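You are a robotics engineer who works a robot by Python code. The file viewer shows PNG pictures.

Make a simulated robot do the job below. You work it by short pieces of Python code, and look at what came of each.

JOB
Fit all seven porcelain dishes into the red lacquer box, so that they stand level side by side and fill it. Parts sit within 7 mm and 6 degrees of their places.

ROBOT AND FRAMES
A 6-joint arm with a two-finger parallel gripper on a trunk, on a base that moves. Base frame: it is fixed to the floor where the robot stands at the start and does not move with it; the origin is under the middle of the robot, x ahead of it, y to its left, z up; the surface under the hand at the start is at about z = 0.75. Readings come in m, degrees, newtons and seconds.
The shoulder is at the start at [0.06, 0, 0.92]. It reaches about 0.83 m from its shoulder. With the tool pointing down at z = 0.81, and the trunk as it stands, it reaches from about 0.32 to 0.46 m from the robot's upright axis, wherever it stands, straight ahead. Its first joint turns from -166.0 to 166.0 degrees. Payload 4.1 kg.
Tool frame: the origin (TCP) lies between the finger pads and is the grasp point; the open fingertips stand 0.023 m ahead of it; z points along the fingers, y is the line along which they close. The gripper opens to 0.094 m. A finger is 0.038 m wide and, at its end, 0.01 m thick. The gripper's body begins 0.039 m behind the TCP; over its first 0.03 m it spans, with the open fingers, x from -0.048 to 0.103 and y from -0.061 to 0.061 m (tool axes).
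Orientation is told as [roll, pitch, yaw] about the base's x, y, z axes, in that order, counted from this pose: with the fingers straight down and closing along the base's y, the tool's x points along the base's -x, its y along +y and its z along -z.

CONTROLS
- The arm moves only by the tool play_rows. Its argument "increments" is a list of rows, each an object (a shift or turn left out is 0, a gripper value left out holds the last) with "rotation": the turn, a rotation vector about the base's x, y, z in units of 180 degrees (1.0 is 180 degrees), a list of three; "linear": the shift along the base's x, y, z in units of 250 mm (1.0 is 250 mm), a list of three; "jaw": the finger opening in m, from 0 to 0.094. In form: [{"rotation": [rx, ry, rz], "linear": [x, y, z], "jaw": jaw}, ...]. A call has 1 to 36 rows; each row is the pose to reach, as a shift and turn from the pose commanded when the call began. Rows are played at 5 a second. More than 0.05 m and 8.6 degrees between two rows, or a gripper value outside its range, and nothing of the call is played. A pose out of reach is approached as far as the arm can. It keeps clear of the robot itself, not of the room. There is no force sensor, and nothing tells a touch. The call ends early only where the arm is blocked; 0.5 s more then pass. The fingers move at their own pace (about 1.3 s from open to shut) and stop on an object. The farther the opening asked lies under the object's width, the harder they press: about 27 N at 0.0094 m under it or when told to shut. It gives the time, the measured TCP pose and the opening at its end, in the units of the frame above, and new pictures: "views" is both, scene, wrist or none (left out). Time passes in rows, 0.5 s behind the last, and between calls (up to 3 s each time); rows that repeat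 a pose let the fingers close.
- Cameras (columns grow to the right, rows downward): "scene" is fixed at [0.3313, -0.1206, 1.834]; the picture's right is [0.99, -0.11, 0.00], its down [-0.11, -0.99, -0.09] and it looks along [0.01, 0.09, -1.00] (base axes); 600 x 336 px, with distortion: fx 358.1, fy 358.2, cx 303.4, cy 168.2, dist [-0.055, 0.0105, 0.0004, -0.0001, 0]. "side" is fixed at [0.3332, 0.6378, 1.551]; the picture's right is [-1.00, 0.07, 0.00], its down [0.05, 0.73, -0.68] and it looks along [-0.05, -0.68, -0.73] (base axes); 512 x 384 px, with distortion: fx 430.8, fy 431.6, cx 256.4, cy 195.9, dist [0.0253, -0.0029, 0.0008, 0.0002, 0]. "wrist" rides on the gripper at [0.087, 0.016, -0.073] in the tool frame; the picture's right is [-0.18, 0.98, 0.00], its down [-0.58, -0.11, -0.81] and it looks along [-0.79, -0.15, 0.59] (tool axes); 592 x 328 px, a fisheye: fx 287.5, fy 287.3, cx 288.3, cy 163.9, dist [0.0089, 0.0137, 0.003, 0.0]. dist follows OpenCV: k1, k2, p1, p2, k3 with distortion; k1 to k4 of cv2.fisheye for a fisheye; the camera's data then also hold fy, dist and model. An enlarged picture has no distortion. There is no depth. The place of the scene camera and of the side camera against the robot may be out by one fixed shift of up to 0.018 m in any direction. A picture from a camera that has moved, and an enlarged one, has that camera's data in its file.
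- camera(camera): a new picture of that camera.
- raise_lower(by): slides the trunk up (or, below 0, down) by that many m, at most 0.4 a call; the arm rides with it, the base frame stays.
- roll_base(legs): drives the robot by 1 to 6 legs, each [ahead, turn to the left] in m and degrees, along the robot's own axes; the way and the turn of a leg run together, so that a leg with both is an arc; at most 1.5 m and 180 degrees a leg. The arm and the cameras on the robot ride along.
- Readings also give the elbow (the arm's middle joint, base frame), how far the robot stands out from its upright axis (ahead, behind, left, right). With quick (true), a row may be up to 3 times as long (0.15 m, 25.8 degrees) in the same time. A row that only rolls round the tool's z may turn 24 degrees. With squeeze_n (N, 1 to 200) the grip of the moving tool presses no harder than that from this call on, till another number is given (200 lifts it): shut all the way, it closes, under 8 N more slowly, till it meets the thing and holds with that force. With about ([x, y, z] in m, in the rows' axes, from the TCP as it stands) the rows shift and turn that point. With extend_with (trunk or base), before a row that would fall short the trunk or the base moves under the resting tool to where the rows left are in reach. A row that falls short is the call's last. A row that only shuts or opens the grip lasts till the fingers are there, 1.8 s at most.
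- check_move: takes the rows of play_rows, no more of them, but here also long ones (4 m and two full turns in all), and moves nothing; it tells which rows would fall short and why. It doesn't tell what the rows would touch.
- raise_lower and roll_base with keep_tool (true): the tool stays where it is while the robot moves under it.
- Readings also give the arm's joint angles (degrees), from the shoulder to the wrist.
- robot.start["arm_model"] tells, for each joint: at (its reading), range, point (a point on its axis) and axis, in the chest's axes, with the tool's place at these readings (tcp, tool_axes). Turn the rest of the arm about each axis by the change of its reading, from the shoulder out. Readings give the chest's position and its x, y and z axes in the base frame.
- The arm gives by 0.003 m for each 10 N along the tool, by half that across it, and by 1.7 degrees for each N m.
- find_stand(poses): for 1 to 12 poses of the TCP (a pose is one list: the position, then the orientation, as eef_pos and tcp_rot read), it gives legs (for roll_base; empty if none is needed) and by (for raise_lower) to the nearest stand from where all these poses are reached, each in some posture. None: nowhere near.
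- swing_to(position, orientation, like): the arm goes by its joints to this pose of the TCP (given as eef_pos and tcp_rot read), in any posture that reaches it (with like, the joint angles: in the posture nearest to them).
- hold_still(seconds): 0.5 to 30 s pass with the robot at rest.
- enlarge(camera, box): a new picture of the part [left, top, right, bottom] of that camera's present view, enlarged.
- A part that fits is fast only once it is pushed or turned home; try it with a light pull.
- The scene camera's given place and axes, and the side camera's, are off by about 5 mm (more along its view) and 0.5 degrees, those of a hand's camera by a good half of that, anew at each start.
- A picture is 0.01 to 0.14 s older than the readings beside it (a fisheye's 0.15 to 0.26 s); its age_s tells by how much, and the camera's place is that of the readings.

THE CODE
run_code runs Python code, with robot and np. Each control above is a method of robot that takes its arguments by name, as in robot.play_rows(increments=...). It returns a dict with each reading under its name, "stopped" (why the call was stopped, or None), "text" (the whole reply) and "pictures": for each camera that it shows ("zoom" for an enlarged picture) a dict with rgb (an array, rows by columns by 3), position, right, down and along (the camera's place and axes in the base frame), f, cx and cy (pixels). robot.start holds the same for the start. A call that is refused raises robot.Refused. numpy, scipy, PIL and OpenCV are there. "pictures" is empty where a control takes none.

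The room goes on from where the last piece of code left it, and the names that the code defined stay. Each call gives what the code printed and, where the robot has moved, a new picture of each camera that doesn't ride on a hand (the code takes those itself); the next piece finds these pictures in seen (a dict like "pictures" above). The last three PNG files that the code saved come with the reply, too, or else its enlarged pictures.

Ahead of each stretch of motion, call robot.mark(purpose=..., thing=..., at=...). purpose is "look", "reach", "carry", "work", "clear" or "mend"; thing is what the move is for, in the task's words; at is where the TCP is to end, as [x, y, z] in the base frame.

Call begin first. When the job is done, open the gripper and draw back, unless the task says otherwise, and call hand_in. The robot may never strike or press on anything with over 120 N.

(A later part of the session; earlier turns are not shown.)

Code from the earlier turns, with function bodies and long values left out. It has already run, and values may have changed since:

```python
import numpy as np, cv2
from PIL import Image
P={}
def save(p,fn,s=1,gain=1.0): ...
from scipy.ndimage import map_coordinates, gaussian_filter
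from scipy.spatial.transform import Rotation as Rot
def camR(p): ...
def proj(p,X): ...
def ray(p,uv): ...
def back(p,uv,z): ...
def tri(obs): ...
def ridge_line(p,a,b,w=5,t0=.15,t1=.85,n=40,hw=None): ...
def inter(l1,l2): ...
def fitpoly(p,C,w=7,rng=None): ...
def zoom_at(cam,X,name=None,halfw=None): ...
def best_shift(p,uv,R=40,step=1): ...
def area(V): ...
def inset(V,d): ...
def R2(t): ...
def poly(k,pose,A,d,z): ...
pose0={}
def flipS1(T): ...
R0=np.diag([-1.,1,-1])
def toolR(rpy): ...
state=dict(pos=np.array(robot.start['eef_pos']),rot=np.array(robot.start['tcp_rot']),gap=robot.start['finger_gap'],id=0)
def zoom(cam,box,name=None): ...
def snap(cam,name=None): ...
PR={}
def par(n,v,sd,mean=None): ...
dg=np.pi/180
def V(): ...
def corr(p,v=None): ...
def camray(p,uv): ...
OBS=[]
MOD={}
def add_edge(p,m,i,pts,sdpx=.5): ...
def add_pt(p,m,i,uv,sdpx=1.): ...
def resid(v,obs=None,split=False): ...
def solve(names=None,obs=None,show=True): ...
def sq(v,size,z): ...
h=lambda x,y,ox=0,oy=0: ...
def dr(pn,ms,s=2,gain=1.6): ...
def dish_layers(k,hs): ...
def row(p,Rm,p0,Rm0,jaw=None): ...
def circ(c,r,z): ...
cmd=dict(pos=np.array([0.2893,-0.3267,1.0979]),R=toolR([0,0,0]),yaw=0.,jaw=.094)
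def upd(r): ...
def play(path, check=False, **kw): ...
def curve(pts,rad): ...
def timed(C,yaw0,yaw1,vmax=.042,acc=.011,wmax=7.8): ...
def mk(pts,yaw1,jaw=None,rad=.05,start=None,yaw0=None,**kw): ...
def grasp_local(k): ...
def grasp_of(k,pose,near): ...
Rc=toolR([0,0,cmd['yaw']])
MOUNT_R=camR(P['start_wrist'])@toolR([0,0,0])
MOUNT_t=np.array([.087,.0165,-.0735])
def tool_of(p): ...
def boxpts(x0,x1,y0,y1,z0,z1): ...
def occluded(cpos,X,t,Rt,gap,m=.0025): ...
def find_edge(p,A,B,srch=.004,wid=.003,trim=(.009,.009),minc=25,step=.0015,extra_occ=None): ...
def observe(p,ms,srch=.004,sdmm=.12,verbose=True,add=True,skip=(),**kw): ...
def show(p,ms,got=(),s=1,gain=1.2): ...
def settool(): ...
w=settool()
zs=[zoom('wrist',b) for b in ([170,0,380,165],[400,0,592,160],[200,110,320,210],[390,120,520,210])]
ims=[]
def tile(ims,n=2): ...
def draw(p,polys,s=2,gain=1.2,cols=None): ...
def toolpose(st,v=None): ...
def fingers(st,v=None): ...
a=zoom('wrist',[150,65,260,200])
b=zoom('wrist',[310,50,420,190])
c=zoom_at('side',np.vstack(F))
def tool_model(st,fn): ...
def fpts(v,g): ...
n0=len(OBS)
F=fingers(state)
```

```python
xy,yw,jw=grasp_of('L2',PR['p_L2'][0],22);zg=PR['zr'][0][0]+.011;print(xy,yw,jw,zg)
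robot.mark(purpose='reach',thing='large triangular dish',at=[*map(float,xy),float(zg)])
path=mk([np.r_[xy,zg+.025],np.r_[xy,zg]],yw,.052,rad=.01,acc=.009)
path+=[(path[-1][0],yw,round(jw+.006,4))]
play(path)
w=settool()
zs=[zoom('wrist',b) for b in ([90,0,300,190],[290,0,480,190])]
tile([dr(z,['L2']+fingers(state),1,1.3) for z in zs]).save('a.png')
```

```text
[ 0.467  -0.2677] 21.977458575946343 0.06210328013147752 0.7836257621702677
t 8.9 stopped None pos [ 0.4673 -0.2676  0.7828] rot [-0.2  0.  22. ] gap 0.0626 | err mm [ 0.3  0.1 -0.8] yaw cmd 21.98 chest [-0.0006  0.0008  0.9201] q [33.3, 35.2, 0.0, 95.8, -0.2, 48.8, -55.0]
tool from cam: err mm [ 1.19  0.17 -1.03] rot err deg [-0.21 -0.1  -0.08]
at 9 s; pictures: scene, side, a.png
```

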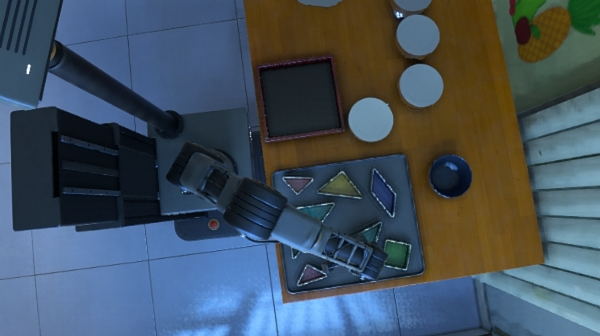

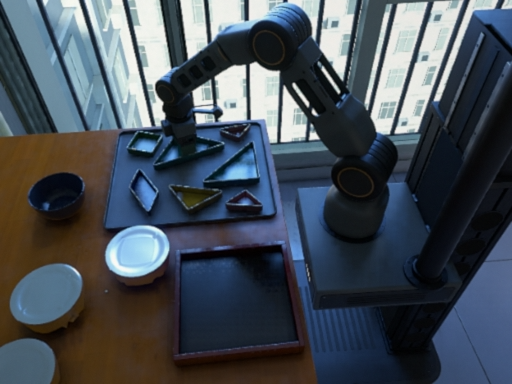

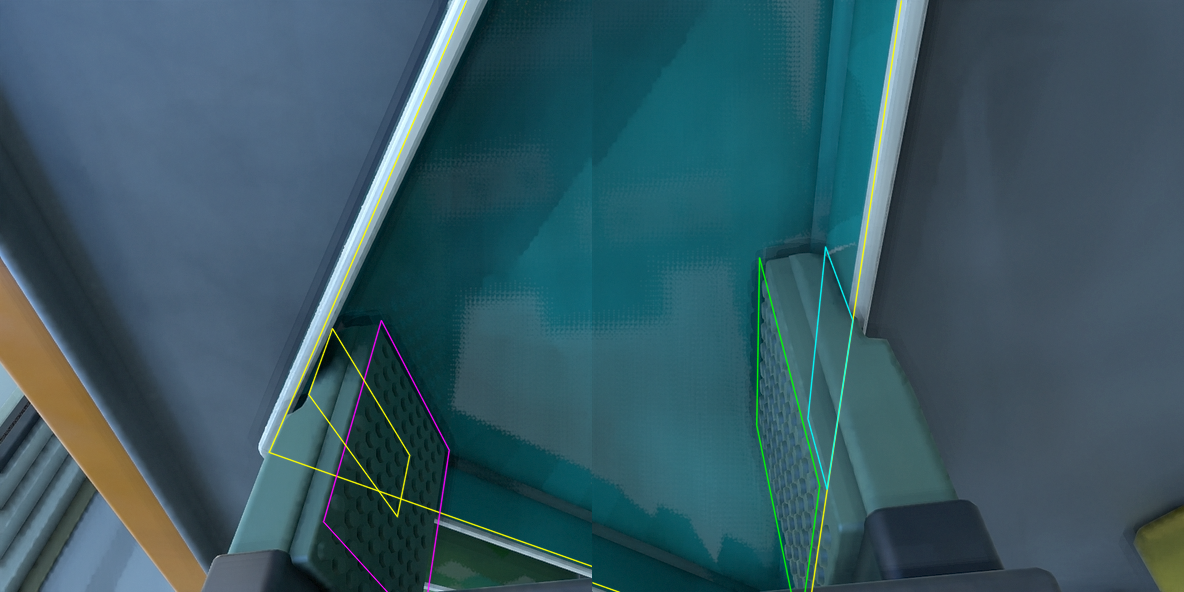

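```python
def hand_poly(k,q,v,d=None,dz=0):
    X=poly(k,[0,0,q[2]],v['A'][0],v['d'][0] if d is None else d,dz)
    return (X@Rot.from_rotvec([q[4],q[5],0]).as_matrix().T+[q[0],q[1],q[3]])@R0
def held(k,st,name,init=None):
    if name not in PR: par(name,init,[.005,.005,3*dg,.004,2*dg,2*dg])
    m='%s@%d'%(name,st['id']);MOD[m]=tool_model(dict(st),lambda v,g:hand_poly(k,v[name],v));return m
def hand_init(k,pose,st,z):
    t,Rt=toolpose(st);U=Rt@R0;c=U.T@(np.r_[pose[:2],z]-t);yw=np.arctan2(U[1,0],U[0,0]);return np.array([c[0],c[1],pose[2]-yw,c[2],0,0])
m=held('L2',state,'hL2a',hand_init('L2',PR['p_L2'][0],state,PR['zr'][0][0]));print(PR['hL2a'][0])
n0=len(OBS);zs.append(zoom('wrist',[200,100,380,205]))
for z in zs: got=observe(z,[m],.003)
solve(['hL2a'],OBS[n0:])
del OBS[n0:]
robot.mark(purpose='carry',thing='large triangular dish',at=[.281,.202,.792])
path=mk([cmd['pos']+[0,0,.045]],cmd['yaw'],None,acc=.008);play(path)
w=settool()
m=held('L2',state,'hL2',PR['hL2a'][0])
zs=[zoom('wrist',b) for b in ([90,0,300,190],[290,0,480,190],[200,100,380,205])];ims=[]
for z in zs: got=observe(z,[m],.003);ims.append(show(z,[m],got))
solve(['hL2'],OBS[n0:])
ims.append(dr(zoom_at('side',MOD[m](V())),[m],1))
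tile(ims).save('a.png')
```

```text
[-0.0012  0.0084  0.7868 -0.0099  0.      0.    ]
  hL2a@2 e1 n=21 len=30 off=-0.67..-1.04 w=2.95
hL2a [-0.0012  0.0088  0.7742 -0.0098  0.0002  0.0019] +- [0.005  0.0014 0.0151 0.0039 0.0348 0.0341]
rms 0.029071271409186163
t 10.2 stopped None pos [ 0.4673 -0.2671  0.8289] rot [-0.2  0.  22. ] gap 0.0626 | err mm [0.3 0.6 0.3] yaw cmd 21.98 chest [-0.0006  0.0008  0.9201] q [33.2, 30.8, 0.0, 94.5, -0.2, 54.6, -55.0]
tool from cam: err mm [1.26 0.19 0.15] rot err deg [-0.13 -0.14 -0.13]
  hL2@3 e1 n=21 len=32 off=0.02..0.06 w=2.95
hL2 [-0.0012  0.0088  0.7748 -0.0099  0.0002  0.0018] +- [0.005  0.0014 0.0149 0.0039 0.0348 0.0341]
rms 0.0012966504052756402
at 10 s; pictures: scene, side, a.png
```

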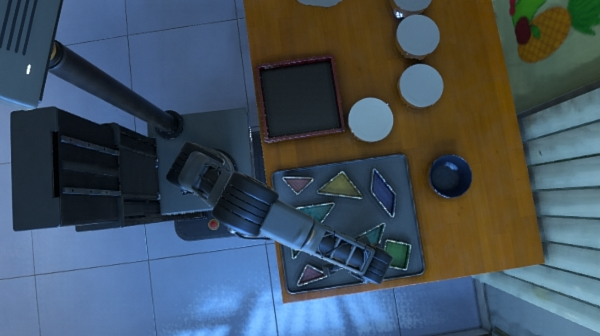

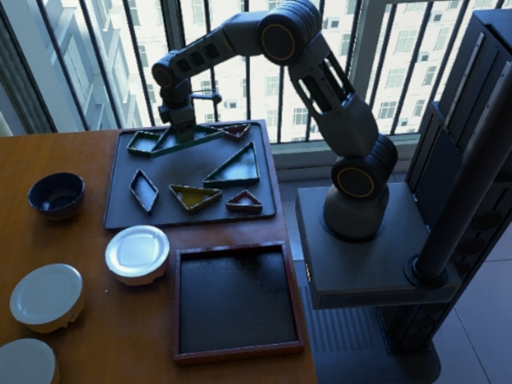

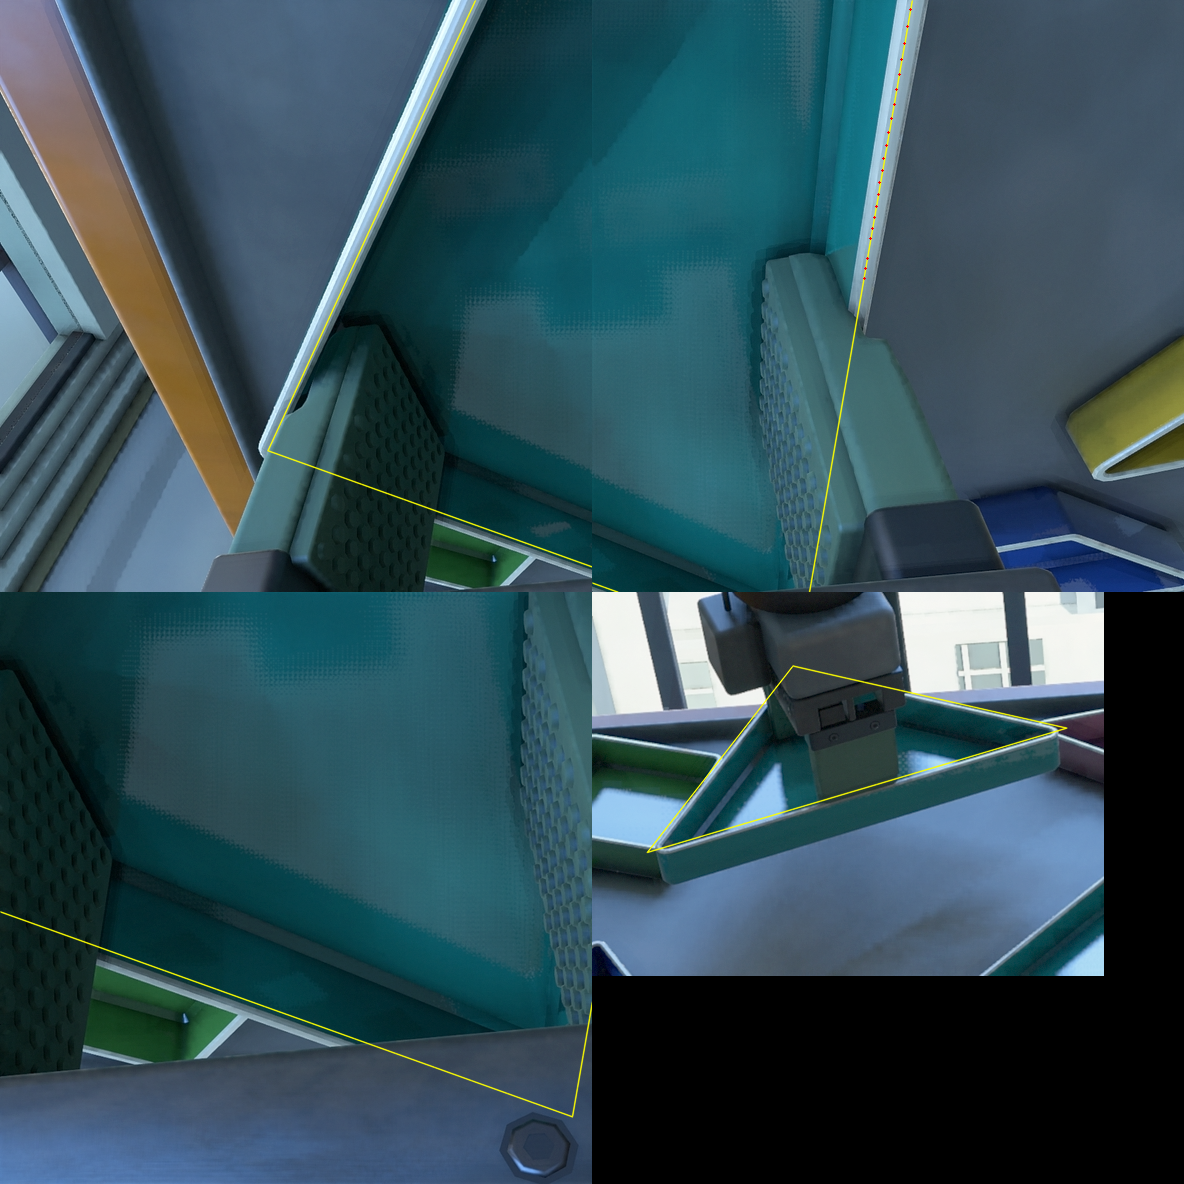

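```python
def find_edge(p,A,B,srch=.004,wid=.003,trim=(.009,.009),minc=.25,step=.001,extra_occ=None):
    q=corr(p);L=np.linalg.norm(B-A);e=(B-A)/L;ts=np.arange(trim[0],L-trim[1],step);X=A+np.outer(ts,e)
    ok=(X-q['position'])@q['along']>.02
    if 'tool' in p['st']:
        t,Rt=p['st']['tool'];ok&=~occluded(q['position'],X,t,Rt,p['st']['gap'],.0015)
    if extra_occ: ok&=~extra_occ(q['position'],X)
    if '_r' not in p: p['_r']=gaussian_filter(p['rgb'].astype(float).min(2),.6)
    g=p['_r'];H,W=g.shape;ds=.00004;s=np.arange(-srch-wid*1.2,srch+wid*1.2,ds);out=[];nw=int(wid/ds)
    for tt,x in zip(ts[ok],X[ok]):
        d=x-q['position'];n=np.cross(e,d);n/=np.linalg.norm(n)
        uv=proj(q,x+np.outer(s,n));ins=(uv.min(1)>1)&(uv[:,0]<W-2)&(uv[:,1]<H-2)
        if ins.mean()<.7: continue
        v=map_coordinates(g,[uv[:,1],uv[:,0]],order=1,mode='nearest');lv=np.log(np.minimum(v,190)+25)
        cs=np.r_[0,np.cumsum(lv)];hw=int(nw*.33);o1=int(nw*.56);o2=int(nw*.75)
        I=np.arange(o2,len(v)-o2-1);mid=(cs[I+hw+1]-cs[I-hw])/(2*hw+1);lf=(cs[I-o1]-cs[I-o2])/(o2-o1);rt=(cs[I+o2+1]-cs[I+o1+1])/(o2-o1)
        sc=mid-np.maximum(lf,rt);sc2=sc+.5*(mid-np.minimum(lf,rt));sc2[(np.abs(s[I])>srch)|(sc<minc)|~ins[I-o2]|~ins[I+o2]]=-9;j=sc2.argmax()
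        if sc2[j]<-8: continue
        i=I[j];l=i;r=i;core=np.percentile(v[i-hw:i+hw],25);tl=(core+np.exp(lf[j])-25)/2;tr=(core+np.exp(rt[j])-25)/2
        while l>0 and v[l]>tl:l-=1
        while r<len(v)-1 and v[r]>tr:r+=1
        wd=s[r]-s[l]
        if not .5*wid<wd<1.4*wid: continue
        c=(s[l]+s[r])/2;out.append((tt,c,wd,*proj(q,x+c*n)[0]))
    if len(out)<6: return None
    o=np.array(out);best=None;rs=np.random.RandomState(0)
    for _ in range(80):
        i,j=rs.choice(len(o),2,replace=False);sl=(o[j,1]-o[i,1])/(o[j,0]-o[i,0])
        if abs(sl)>.09: continue
        inl=np.abs(o[:,1]-o[i,1]-sl*(o[:,0]-o[i,0]))<.00018
        if best is None or inl.sum()>best.sum():best=inl
    if best is None or best.sum()<6 or best.sum()<.4*len(o): return None
    return o[best]
del OBS[n0:]
zs+=[zoom('wrist',[400,0,592,160]),zoom('wrist',[0,0,200,160])];zs.append(zoom_at('side',MOD[m](V())));ims=[]
for z in zs: got=observe(z,[m],.003);ims.append(show(z,[m],got));print('-')
solve(['hL2'],OBS[n0:]);print([np.round(r,1) for r in resid(V(),OBS[n0:],True)])
tile(ims,3).save('a.png')
```

```text
hL2@3 e0 n=29 len=30 off=-1.86..-1.88 w=2.24
  hL2@3 e2 n=62 len=61 off=-0.56..-0.70 w=3.08
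-
  hL2@3 e1 n=35 len=34 off=-0.05..-0.05 w=2.96
-
  hL2@3 e0 n=29 len=30 off=-1.86..-1.90 w=2.20
-
  hL2@3 e1 n=76 len=75 off=0.08..0.14 w=2.82
  hL2@3 e2 n=21 len=20 off=-0.59..-0.68 w=3.12
-
  hL2@3 e2 n=25 len=24 off=-0.64..-0.87 w=3.08
-
  hL2@3 e0 n=49 len=67 off=1.66..1.76 w=2.32
  hL2@3 e1 n=98 len=190 off=-1.98..-1.67 w=2.40
  hL2@3 e2 n=45 len=47 off=1.36..1.58 w=2.12
-
hL2 [-0.0034  0.01    0.7722 -0.0094 -0.0848 -0.0161] +- [0.0001 0.0001 0.0018 0.0001 0.0044 0.0027]
rms 3.9405129675370785
[array([-0.5,  3.5]), array([-0.4,  0.3]), array([-0.3,  0.5]), array([-0.5,  4. ]), array([-0.9,  0.1]), array([-0.9]), array([0.6, 1.3]), array([-8.9, -4.8]), array([  1. , -10.3]), array([-0.2, -7.2])]
at 10 s; pictures: a.png
```

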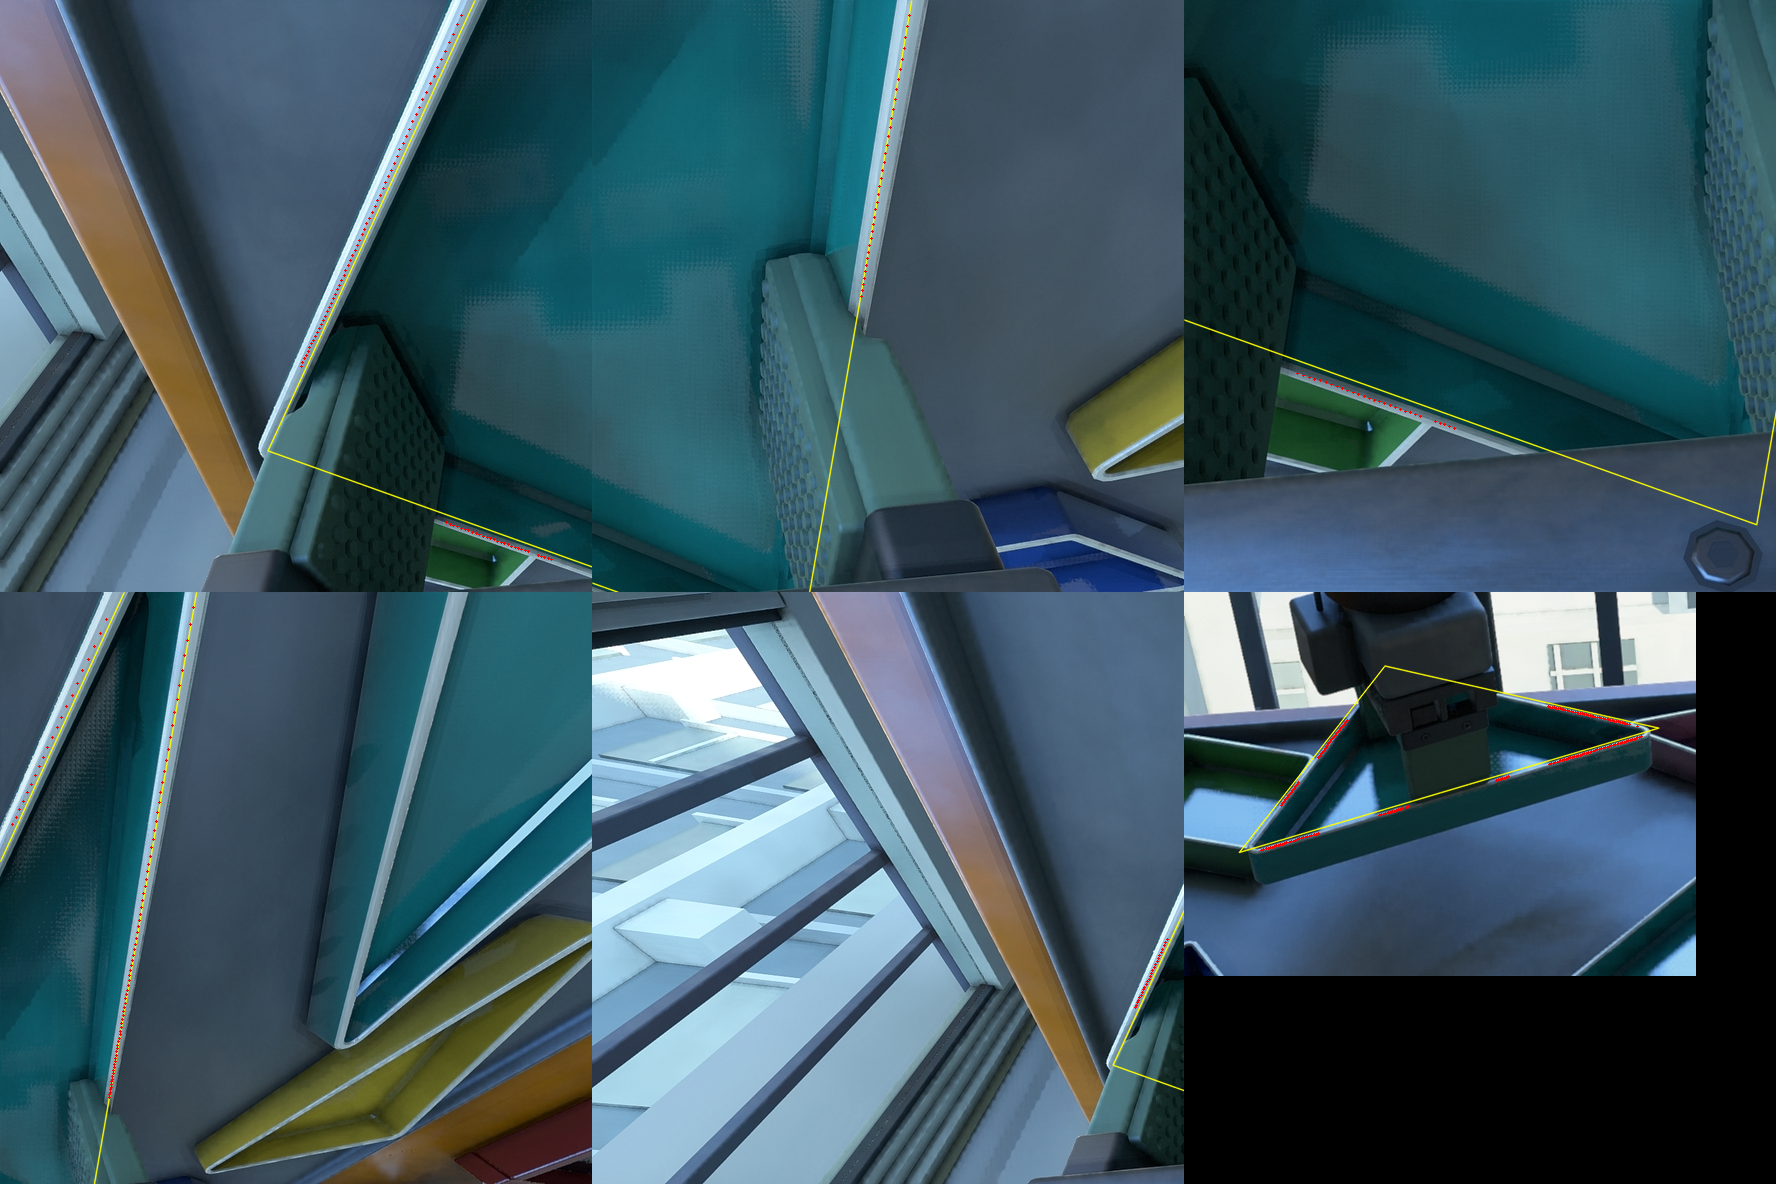

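```python
PR['hL2'][0]=PR['hL2'][1].copy()
z=zoom('wrist',[400,0,592,160]);got=observe(z,['L1','M','S1','P'],.003,extra_occ=None)
z2=zoom('wrist',[380,100,520,210]);got2=observe(z2,['M','P'],.003)
z3=zoom('wrist',[200,140,300,205]);got3=observe(z3,['Q'],.003)
solve();print([(o['m'],o['p']['cam'],np.round(r,1).tolist()) for o,r in zip(OBS[n0:],resid(V(),OBS[n0:],True))])
tile([show(z,['L1','M','P',m],got),show(z2,['M','P'],got2),show(z3,['Q',m],got3)],3).save('a.png')
```

```text
L1 e1 n=100 len=99 off=3.46..3.27 w=2.64
  Q e0 n=8 len=7 off=2.61..2.30 w=3.12
shift [ 0.0005  0.0063 -0.0055] +- [0.0035 0.0036 0.0042]
scene [-0.003   0.0006  0.0021  0.0096 -0.0039 -0.0014] +- [0.0031 0.0033 0.0041 0.0022 0.0025 0.0024]
side [-0.003   0.0007 -0.0026 -0.0017 -0.0003  0.0024] +- [0.0031 0.0032 0.0043 0.0008 0.0018 0.0018]
wrist [ 0.0005  0.0006  0.0039  0.0016 -0.0032  0.0008] +- [0.0002 0.0006 0.001  0.0017 0.002  0.0016]
A [0.2196] +- [0.0008]
d [0.0023] +- [0.0001]
zr [0.7753] +- [0.0011]
p_S1 [ 0.3145 -0.0533  0.6453] +- [0.0009 0.0008 0.0036]
p_M [ 0.4384 -0.0801  3.6996] +- [0.0009 0.0007 0.0029]
p_P [ 0.5614 -0.109  -1.7986] +- [0.001  0.0007 0.0027]
p_L1 [ 0.3234 -0.1751 -1.536 ] +- [0.0008 0.0006 0.0027]
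p_L2 [ 0.4634 -0.2603  1.1686] +- [0.0008 0.0004 0.0025]
p_Q [ 0.5764 -0.2915 -1.8873] +- [0.001  0.0005 0.0035]
p_S2 [ 0.3234 -0.323   4.138 ] +- [0.0008 0.0005 0.0042]
box [0.348  0.2022 0.0331] +- [0.0013 0.0014 0.0025]
Bi [0.2203] +- [0.0006]
Bo [0.24] +- [0.0007]
zt [0.7778] +- [0.0012]
zf [0.7592] +- [0.0015]
z0 [0.7512] +- [0.0014]
n_0 [ 0.      0.0001 -0.0001  0.0017  0.0012 -0.0003] +- [0.0005 0.0004 0.0005 0.0016 0.0015 0.0015]
n_1 [ 0.0001 -0.      0.0021 -0.0005  0.0005 -0.0005] +- [0.0004 0.0004 0.0004 0.0014 0.0016 0.0015]
fg [ 0.0184  0.0225  0.001  -0.0292  0.018   0.0139  0.0014] +- [0.0003 0.0006 0.0003 0.0007 0.0008 0.0005 0.001 ]
n_2 [ 0. -0. -0. -0.  0. -0.] +- [0.0005 0.0005 0.0005 0.0021 0.0021 0.0021]
hL2a [-0.0012  0.0084  0.7868 -0.0099  0.     -0.    ] +- [0.005  0.005  0.0524 0.004  0.0349 0.0349]
n_3 [-0.0001 -0.0001 -0.002  -0.0035 -0.0026  0.0018] +- [0.0004 0.0004 0.0004 0.0019 0.0019 0.002 ]
hL2 [-0.0023  0.0085  0.7763 -0.0076 -0.0153 -0.0007] +- [0.0007 0.0002 0.0027 0.0009 0.006  0.0038]
rms 0.6373353599661923
[('hL2@3', 'wrist', [-0.1, 0.9]), ('hL2@3', 'wrist', [-0.6, 0.1]), ('hL2@3', 'wrist', [0.1, 0.4]), ('hL2@3', 'wrist', [-0.0, 1.2]), ('hL2@3', 'wrist', [-0.8, -0.6]), ('hL2@3', 'wrist', [-1.0]), ('hL2@3', 'wrist', [0.4, 1.2]), ('hL2@3', 'side', [-3.2, -1.6]), ('hL2@3', 'side', [0.3, -1.3]), ('hL2@3', 'side', [0.3, -1.4]), ('L1', 'wrist', [-1.0, -0.9]), ('Q', 'wrist', [1.0])]
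at 10 s; pictures: a.png
```

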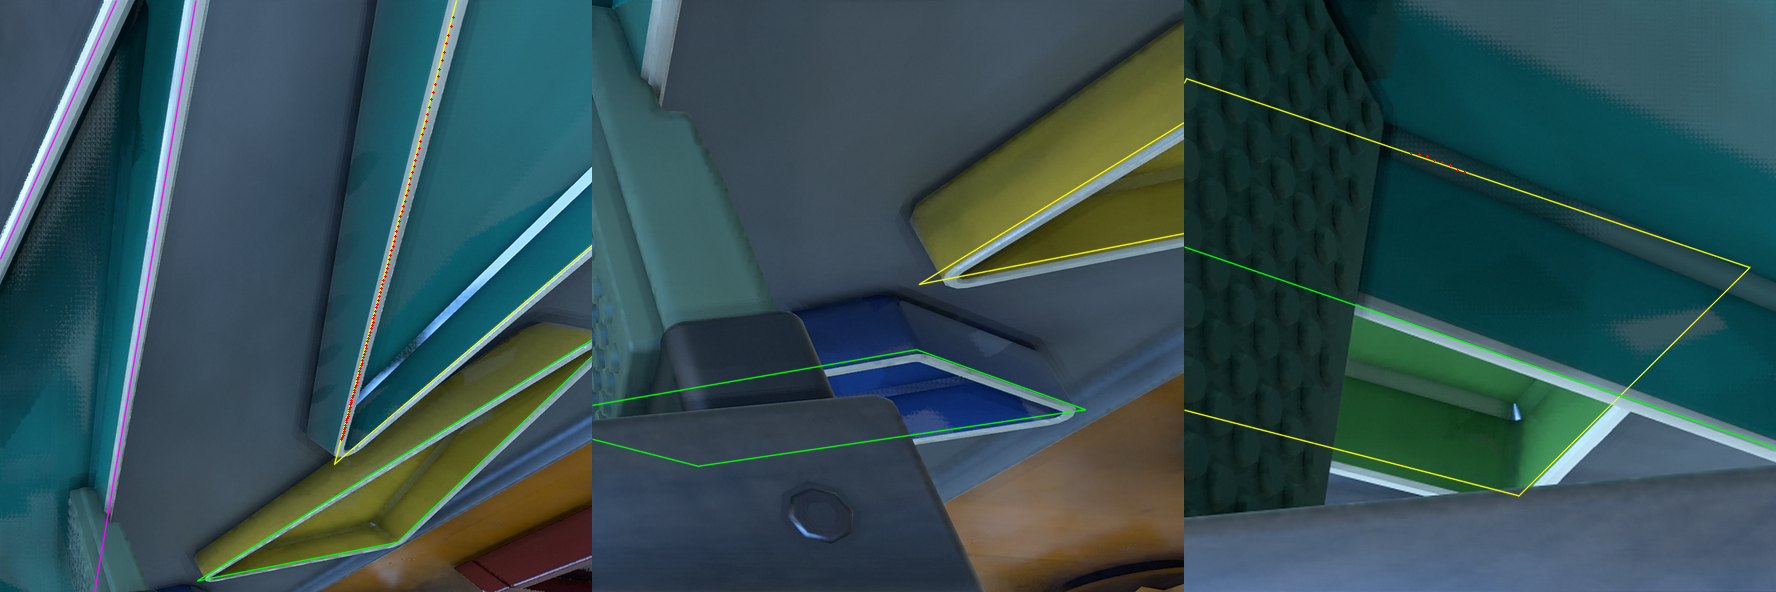

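```python
OBS[:]=[o for o in OBS if not (o['m']=='hL2@3' and o['p']['cam']=='side') and not (o['m']=='Q' and o['p'] is z3)]
for n in ('n_1','n_3'): PR[n][2][:]=[.0008,.0008,.006,.2*dg,.2*dg,.2*dg]
PR.pop('hL2a');
solve(show=False)
got=observe(z,['L1','M'],.003);got2=observe(z2,['M','P'],.003)
solve();print([(o['m'],o['p']['cam'],np.round(r,1).tolist()) for o,r in zip(OBS[n0:],resid(V(),OBS[n0:],True))])
print(robot.camera(camera='wrist')['text'])
```

```text
rms 0.5431071890757164
  L1 e1 n=99 len=99 off=0.04..-0.02 w=2.56
  L1 e2 n=51 len=50 off=-0.95..-0.98 w=2.20
  M e0 n=77 len=76 off=-0.77..-0.90 w=2.28
  M e1 n=125 len=124 off=1.22..0.73 w=2.52
  M e2 n=83 len=82 off=-1.39..-1.46 w=2.44
  M e1 n=40 len=39 off=1.15..1.03 w=2.28
  M e2 n=37 len=36 off=-1.42..-1.54 w=2.16
  P e0 n=52 len=51 off=1.59..1.40 w=2.48
  P e3 n=14 len=13 off=-1.66..-1.70 w=1.88
shift [ 0.0004  0.0076 -0.0053] +- [0.0035 0.0041 0.0043]
scene [-0.0029  0.0003  0.0017  0.0084 -0.0035 -0.0019] +- [0.0031 0.0034 0.0043 0.0022 0.0025 0.0025]
side [-0.0029  0.0007 -0.0021 -0.0013 -0.0008  0.0021] +- [0.0031 0.0034 0.0045 0.0008 0.0018 0.0018]
wrist [ 0.0004  0.0007  0.004   0.0026 -0.0024  0.0025] +- [0.0002 0.0006 0.001  0.0019 0.0021 0.0018]
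A [0.2203] +- [0.0011]
d [0.0024] +- [0.0001]
zr [0.775] +- [0.0023]
p_S1 [ 0.3148 -0.053   0.6457] +- [0.001  0.0013 0.0037]
p_M [ 0.4388 -0.0799  3.7   ] +- [0.0011 0.0011 0.0029]
p_P [ 0.5619 -0.1087 -1.7981] +- [0.0014 0.0011 0.0028]
p_L1 [ 0.3239 -0.1749 -1.5359] +- [0.0009 0.0008 0.0028]
p_L2 [ 0.464  -0.2602  1.1689] +- [0.001  0.0006 0.0026]
p_Q [ 0.5772 -0.2914 -1.8869] +- [0.0014 0.0007 0.0036]
p_S2 [ 0.3238 -0.3231  4.1385] +- [0.0009 0.0006 0.0043]
box [0.3482 0.2026 0.0336] +- [0.0014 0.0023 0.0025]
Bi [0.2204] +- [0.001]
Bo [0.2402] +- [0.0011]
zt [0.7774] +- [0.0024]
zf [0.7587] +- [0.0026]
z0 [0.7507] +- [0.0026]
n_0 [ 0.     -0.      0.      0.0004  0.0002  0.0002] +- [0.0005 0.0005 0.0005 0.0017 0.0018 0.0016]
n_1 [ 0.0003  0.      0.0022 -0.0029 -0.0004  0.0002] +- [0.0006 0.0006 0.0016 0.0018 0.002  0.0018]
fg [ 0.0184  0.0225  0.001  -0.0292  0.0178  0.0139  0.0015] +- [0.0003 0.0006 0.0003 0.0007 0.0008 0.0005 0.001 ]
n_2 [ 0. -0. -0.  0. -0.  0.] +- [0.0005 0.0005 0.0005 0.0021 0.0021 0.0021]
n_3 [-0.0004  0.     -0.0044 -0.002   0.0003  0.0003] +- [0.0006 0.0006 0.0017 0.0026 0.0022 0.0022]
hL2 [-0.002   0.0085  0.7731 -0.008  -0.0088 -0.011 ] +- [0.0009 0.0005 0.0033 0.0011 0.0188 0.0121]
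rms 0.5350987938313603
[('hL2@3', 'wrist', [0.0, -0.1]), ('hL2@3', 'wrist', [-0.4, -0.3]), ('hL2@3', 'wrist', [0.1, 0.6]), ('hL2@3', 'wrist', [0.1, 0.0]), ('hL2@3', 'wrist', [-0.7, -0.3]), ('hL2@3', 'wrist', [0.1]), ('hL2@3', 'wrist', [0.1, 0.7]), ('L1', 'wrist', [-0.0, 0.4]), ('L1', 'wrist', [-0.0, 0.3]), ('L1', 'wrist', [0.3, 0.4]), ('M', 'wrist', [-0.1, 0.3]), ('M', 'wrist', [0.0, 0.9]), ('M', 'wrist', [-0.2, -0.2]), ('M', 'wrist', [-0.2, 0.2]), ('M', 'wrist', [0.1, 0.3]), ('P', 'wrist', [0.0, 0.4]), ('P', 'wrist', [0.4])]
taken
at 10 s; pictures: none, as the robot has not moved
```

```python
def timed(C,yaw0,yaw1,vmax=.042,acc=.011,wmax=7.8,jerk=.0005):
    hs=np.r_[0,np.cumsum(np.linalg.norm(np.diff(C[:,:2],axis=0),axis=1))];u=hs/max(hs[-1],1e-9)
    if hs[-1]<.02: u=np.r_[0,np.cumsum(np.linalg.norm(np.diff(C,axis=0),axis=1))];u/=u[-1]
    Y=yaw0+(yaw1-yaw0)*u
    ds=np.maximum(np.linalg.norm(np.diff(C,axis=0),axis=1),np.abs(np.diff(Y))/wmax*vmax);s=np.r_[0,np.cumsum(ds)]
    g=s[-1]*(1-(1-np.linspace(0,1,4001))**3);gm=(g[1:]+g[:-1])/2;rem=s[-1]-gm
    vel=np.minimum(np.minimum(vmax,np.sqrt(2*acc*np.minimum(gm,rem*1.3))),3*jerk**(1/3)*rem**(2/3));t=np.r_[0,np.cumsum(np.diff(g)/vel)]
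    n=int(np.ceil(t[-1]-.3));ss=np.interp(np.arange(1,n+1)/n*t[-1],t,g)
    return [(np.array([np.interp(x,s,C[:,j]) for j in range(3)]),float(np.interp(x,s,Y))) for x in ss]
LAY={'L2':(-4/3,0,135),'L1':(0,-4/3,-135),'M':(4/3,4/3,180),'S2':(5/3,-1,-45),'S1':(0,2/3,45),'Q':(1,0,45),'P':(-.5,1.5,-45)}
HD=.021
def target(k,off=(0,0),v=None,dth=0):
    v=v or V();b=v['box'];c=np.array(LAY[k][:2])*v['A'][0]/4+np.array(off)
    return np.r_[b[:2]+R2(b[2])@c,b[2]+np.radians(LAY[k][2]+dth)]
def tcp_for(k,pose,hq,near):
    y=np.degrees(pose[2]-hq[2]);m=90 if k=='Q' else 180 if k=='P' else 360;y=(y-near+m/2)%m-m/2+near
    return pose[:2]-R2(np.radians(y))@hq[:2],y
v=V();hq=v['hL2'];xy,yw=tcp_for('L2',target('L2',(.003,0)),hq,92);zh=v['zt'][0]+.010+HD-hq[3];print(xy,yw,zh)
c0=cmd['pos']
path=mk([c0+[0,0,.03],np.r_[xy,c0[2]+.03],np.r_[xy,zh]],yw,None,rad=[(.03,.15),(.15,.04)]);print(len(path),play(path,check=True))
robot.mark(purpose='carry',thing='large triangular dish',at=[float(xy[0]-.003),float(xy[1]),float(v['zf'][0]+HD-hq[3])])
play(path);w=settool();m=held('L2',state,'hL2')
zs=[zoom('wrist',b) for b in ([90,0,300,190],[290,0,480,190],[400,0,592,160],[0,0,200,160])]
zs.append(zoom('side',[225,225,320,370]));zs.append(zoom('scene',[250,50,350,148]))
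tile([dr(z,[m,'ot','it','if'],1,1.6) for z in zs],3).save('a.png')
```

```text
[0.2862 0.2026] 92.62748692304305 0.8163818316343363
18 every row is in reach
t 14.1 stopped None pos [0.2878 0.2027 0.8152] rot [-0.1  0.2 92.3] gap 0.0626 | err mm [ 1.6  0.1 -1.2] yaw cmd 92.63 chest [-0.0006  0.0009  0.9201] q [-41.8, 4.5, 0.0, 135.8, -0.5, 39.7, -50.2]
tool from cam: err mm [ 1.82 -0.85 -1.77] rot err deg [-0.16 -0.26 -0.3 ]
at 14 s; pictures: scene, side, a.png
```

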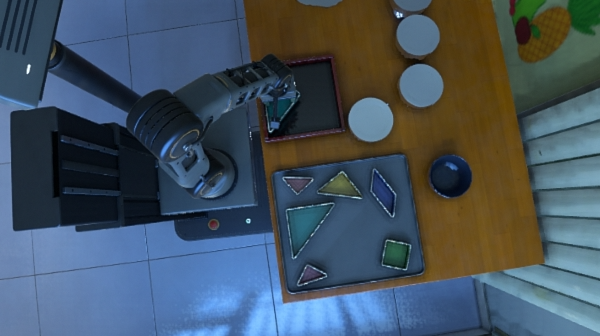

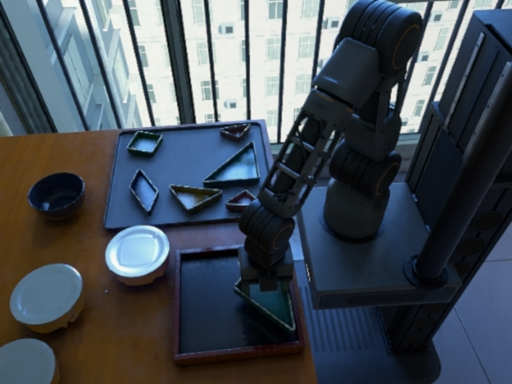

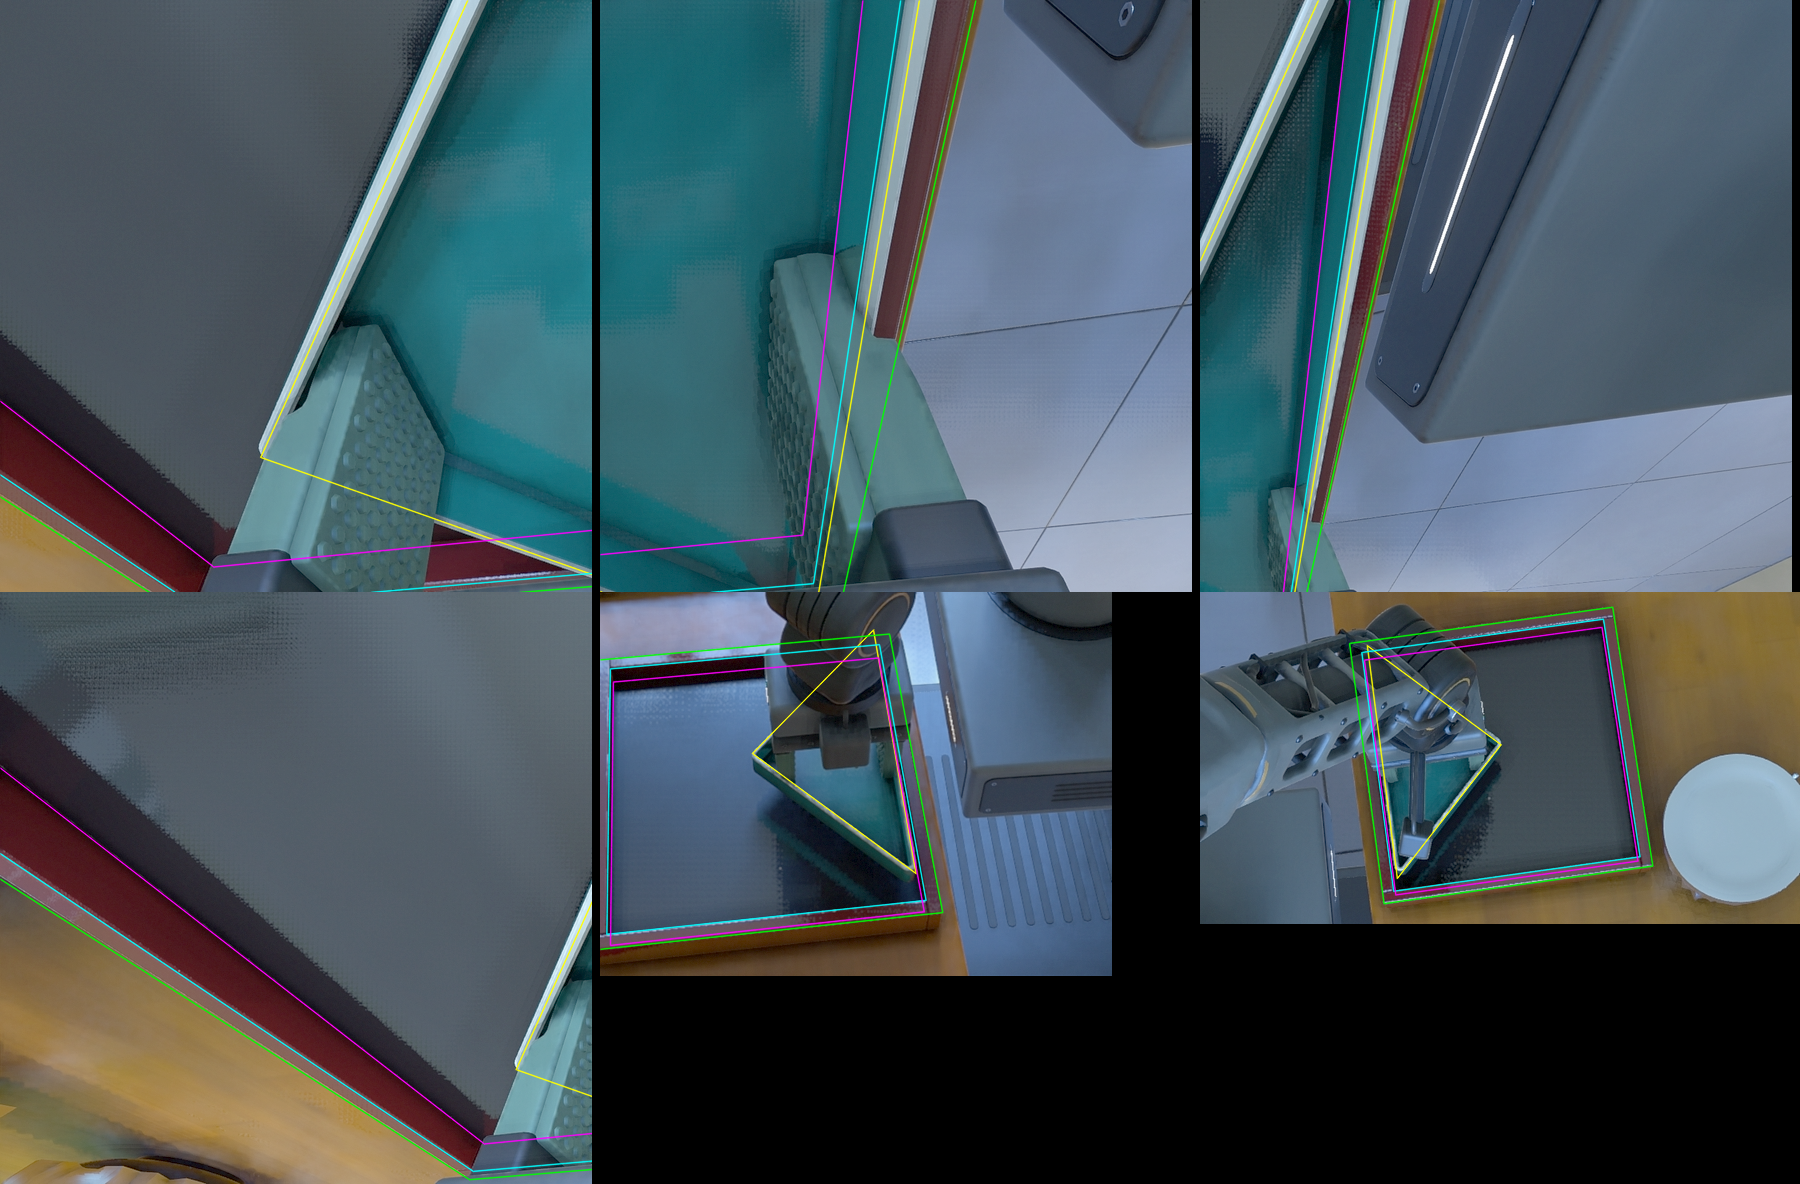

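```python
def find_step(p,A,B,srch=.002,trim=(.006,.006),step=.002,extra_occ=None,minc=12,chan=None,sign=0):
    q=corr(p);L=np.linalg.norm(B-A);e=(B-A)/L;ts=np.arange(trim[0],L-trim[1],step);X=A+np.outer(ts,e)
    ok=(X-q['position'])@q['along']>.02
    if 'tool' in p['st']:
        t,Rt=p['st']['tool'];ok&=~occluded(q['position'],X,t,Rt,p['st']['gap'],.003)
    if extra_occ: ok&=~extra_occ(q['position'],X)
    im=255*(p['rgb']/255.)**.7
    G=[gaussian_filter(im[...,c],.9) for c in range(3)] if chan is None else [gaussian_filter(im@np.array(chan,float),.9)]
    H,W=G[0].shape;s=np.linspace(-srch*1.3,srch*1.3,131);out=[]
    for tt,x in zip(ts[ok],X[ok]):
        d=x-q['position'];n=np.cross(e,d);n/=np.linalg.norm(n);uv=proj(q,x+np.outer(s,n))
        if uv.min()<1 or uv[:,0].max()>W-2 or uv[:,1].max()>H-2: continue
        pxs=np.linalg.norm(uv[-1]-uv[0])/130;k=int(np.clip(round(1.2/pxs),1,14))
        v=np.array([map_coordinates(g,[uv[:,1],uv[:,0]],order=1) for g in G]);gr=np.linalg.norm(v[:,2*k:]-v[:,:-2*k],axis=0)
        j=gr.argmax()
        if gr[j]<minc or j==0 or j==len(gr)-1: continue
        c=s[j+k];out.append((tt,c,0,*proj(q,x+c*n)[0]))
    if len(out)<6: return None
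    o=np.array(out);best=None;rs=np.random.RandomState(0)
    for _ in range(80):
        i,j=rs.choice(len(o),2,replace=False);sl=(o[j,1]-o[i,1])/(o[j,0]-o[i,0])
        if abs(sl)>.03: continue
        inl=np.abs(o[:,1]-o[i,1]-sl*(o[:,0]-o[i,0]))<.0002
        if best is None or inl.sum()>best.sum():best=inl
    if best is None or best.sum()<6 or best.sum()<.4*len(o): return None
    return o[best]
def prism_occ(polys):
    # polys: rim polygons (3D, CCW from above); hides what lies behind the dish body
    def f(c,X):
        occ=np.zeros(len(X),bool)
        for Pp in polys:
            Vv=inset(Pp[:,:2],-.003);zt_=Pp[:,2].mean()+.002;D=X-c
            t0=(zt_-c[2])/D[:,2];t1=np.minimum((zt_-.024-c[2])/D[:,2],1.)
            for i in range(len(Vv)):
                e=Vv[(i+1)%len(Vv)]-Vv[i];n=np.array([-e[1],e[0]]);a=n@(c[:2]-Vv[i]);b=D[:,:2]@n;tc=-a/b
                t0=np.where(b>0,np.maximum(t0,tc),t0);t1=np.where(b<0,np.minimum(t1,tc),t1)
            occ|=t0<t1
        return occ
    return f
def obs_box(p,edges,occ=None,srch=.002,sdmm=.25,add=True,**kw):
    v=V();got=[];q=corr(p)
    for m,i in edges:
        X=MOD[m](v);o=find_step(p,X[i],X[(i+1)%4],srch,extra_occ=occ,chan=[1,-1,0] if m!='ot' else None,minc=8,**kw)
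        if o is None: continue
        dist=np.linalg.norm((X[i]+X[(i+1)%4])/2-q['position']);c=np.polyfit(o[:,0],o[:,1],1);ln=np.ptp(o[:,0])
        print('  %s e%d n=%d len=%.0f off=%.2f..%.2f'%(m,i,len(o),ln*1e3,np.polyval(c,o[0,0])*1e3,np.polyval(c,o[-1,0])*1e3));got.append(o[:,3:5])
        if add:
            gs=np.array_split(np.arange(len(o)),2 if ln>.02 else 1);r=camray(p,o[:,3:5]);rr=np.array([r[g_].mean(0) for g_ in gs]);rr/=np.linalg.norm(rr,axis=1)[:,None]
            OBS.append(dict(p=p,m=m,i=i,r=rr,sd=np.hypot(sdmm*1e-3/dist,.3/p['f']),uv=o[:,3:5]))
    return got
n0=len(OBS);occ=prism_occ([MOD[m](V())]);ims=[]
Xh=MOD[m](V())
zs=zs[:4]+[zoom('wrist',[60,120,210,230]),zoom('wrist',[200,130,380,205]),zoom('side',[225,270,310,345]),zoom('scene',[250,88,350,144]),zoom('scene',[250,50,350,106])]
for z in zs:
    got=observe(z,[m],.003)
    if z['cam']=='wrist': got+=obs_box(z,[('ot',1),('ot',2),('ot',3),('if',1),('if',2)],occ)
    ims.append(show(z,[m],got,1,1.6));print('-')
tile(ims,3).save('a.png')
```

```text
hL2@4 e0 n=26 len=25 off=0.09..0.08 w=2.20
  hL2@4 e2 n=57 len=56 off=0.20..0.01 w=3.00
  ot e1 n=25 len=48 off=0.66..0.79
  if e1 n=34 len=66 off=0.22..0.16
-
  hL2@4 e1 n=35 len=34 off=-0.10..-0.16 w=2.92
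  ot e3 n=22 len=42 off=-0.73..-0.82
-
  hL2@4 e1 n=74 len=73 off=-0.09..-0.21 w=2.88
  hL2@4 e2 n=19 len=18 off=-0.17..-0.18 w=2.60
  ot e3 n=46 len=94 off=-0.48..-1.11
-
  hL2@4 e2 n=30 len=29 off=0.18..-0.17 w=2.84
  ot e1 n=60 len=146 off=0.61..0.82
  if e1 n=80 len=158 off=0.30..0.15
-
  hL2@4 e2 n=18 len=17 off=0.11..-0.12 w=2.48
  ot e1 n=33 len=64 off=0.67..0.75
  if e1 n=42 len=82 off=0.23..0.15
-
  hL2@4 e0 n=26 len=25 off=0.07..0.06 w=2.12
-
  hL2@4 e0 n=113 len=129 off=-1.63..-1.18 w=2.84
  hL2@4 e1 n=66 len=68 off=0.15..0.04 w=2.96
  hL2@4 e2 n=7 len=6 off=0.46..0.59 w=2.20
-
  hL2@4 e1 n=73 len=75 off=0.18..0.36 w=2.84
  hL2@4 e2 n=86 len=128 off=1.02..0.94 w=2.80
-
  hL2@4 e2 n=22 len=29 off=0.83..0.87 w=2.78
-
at 14 s; pictures: a.png
```

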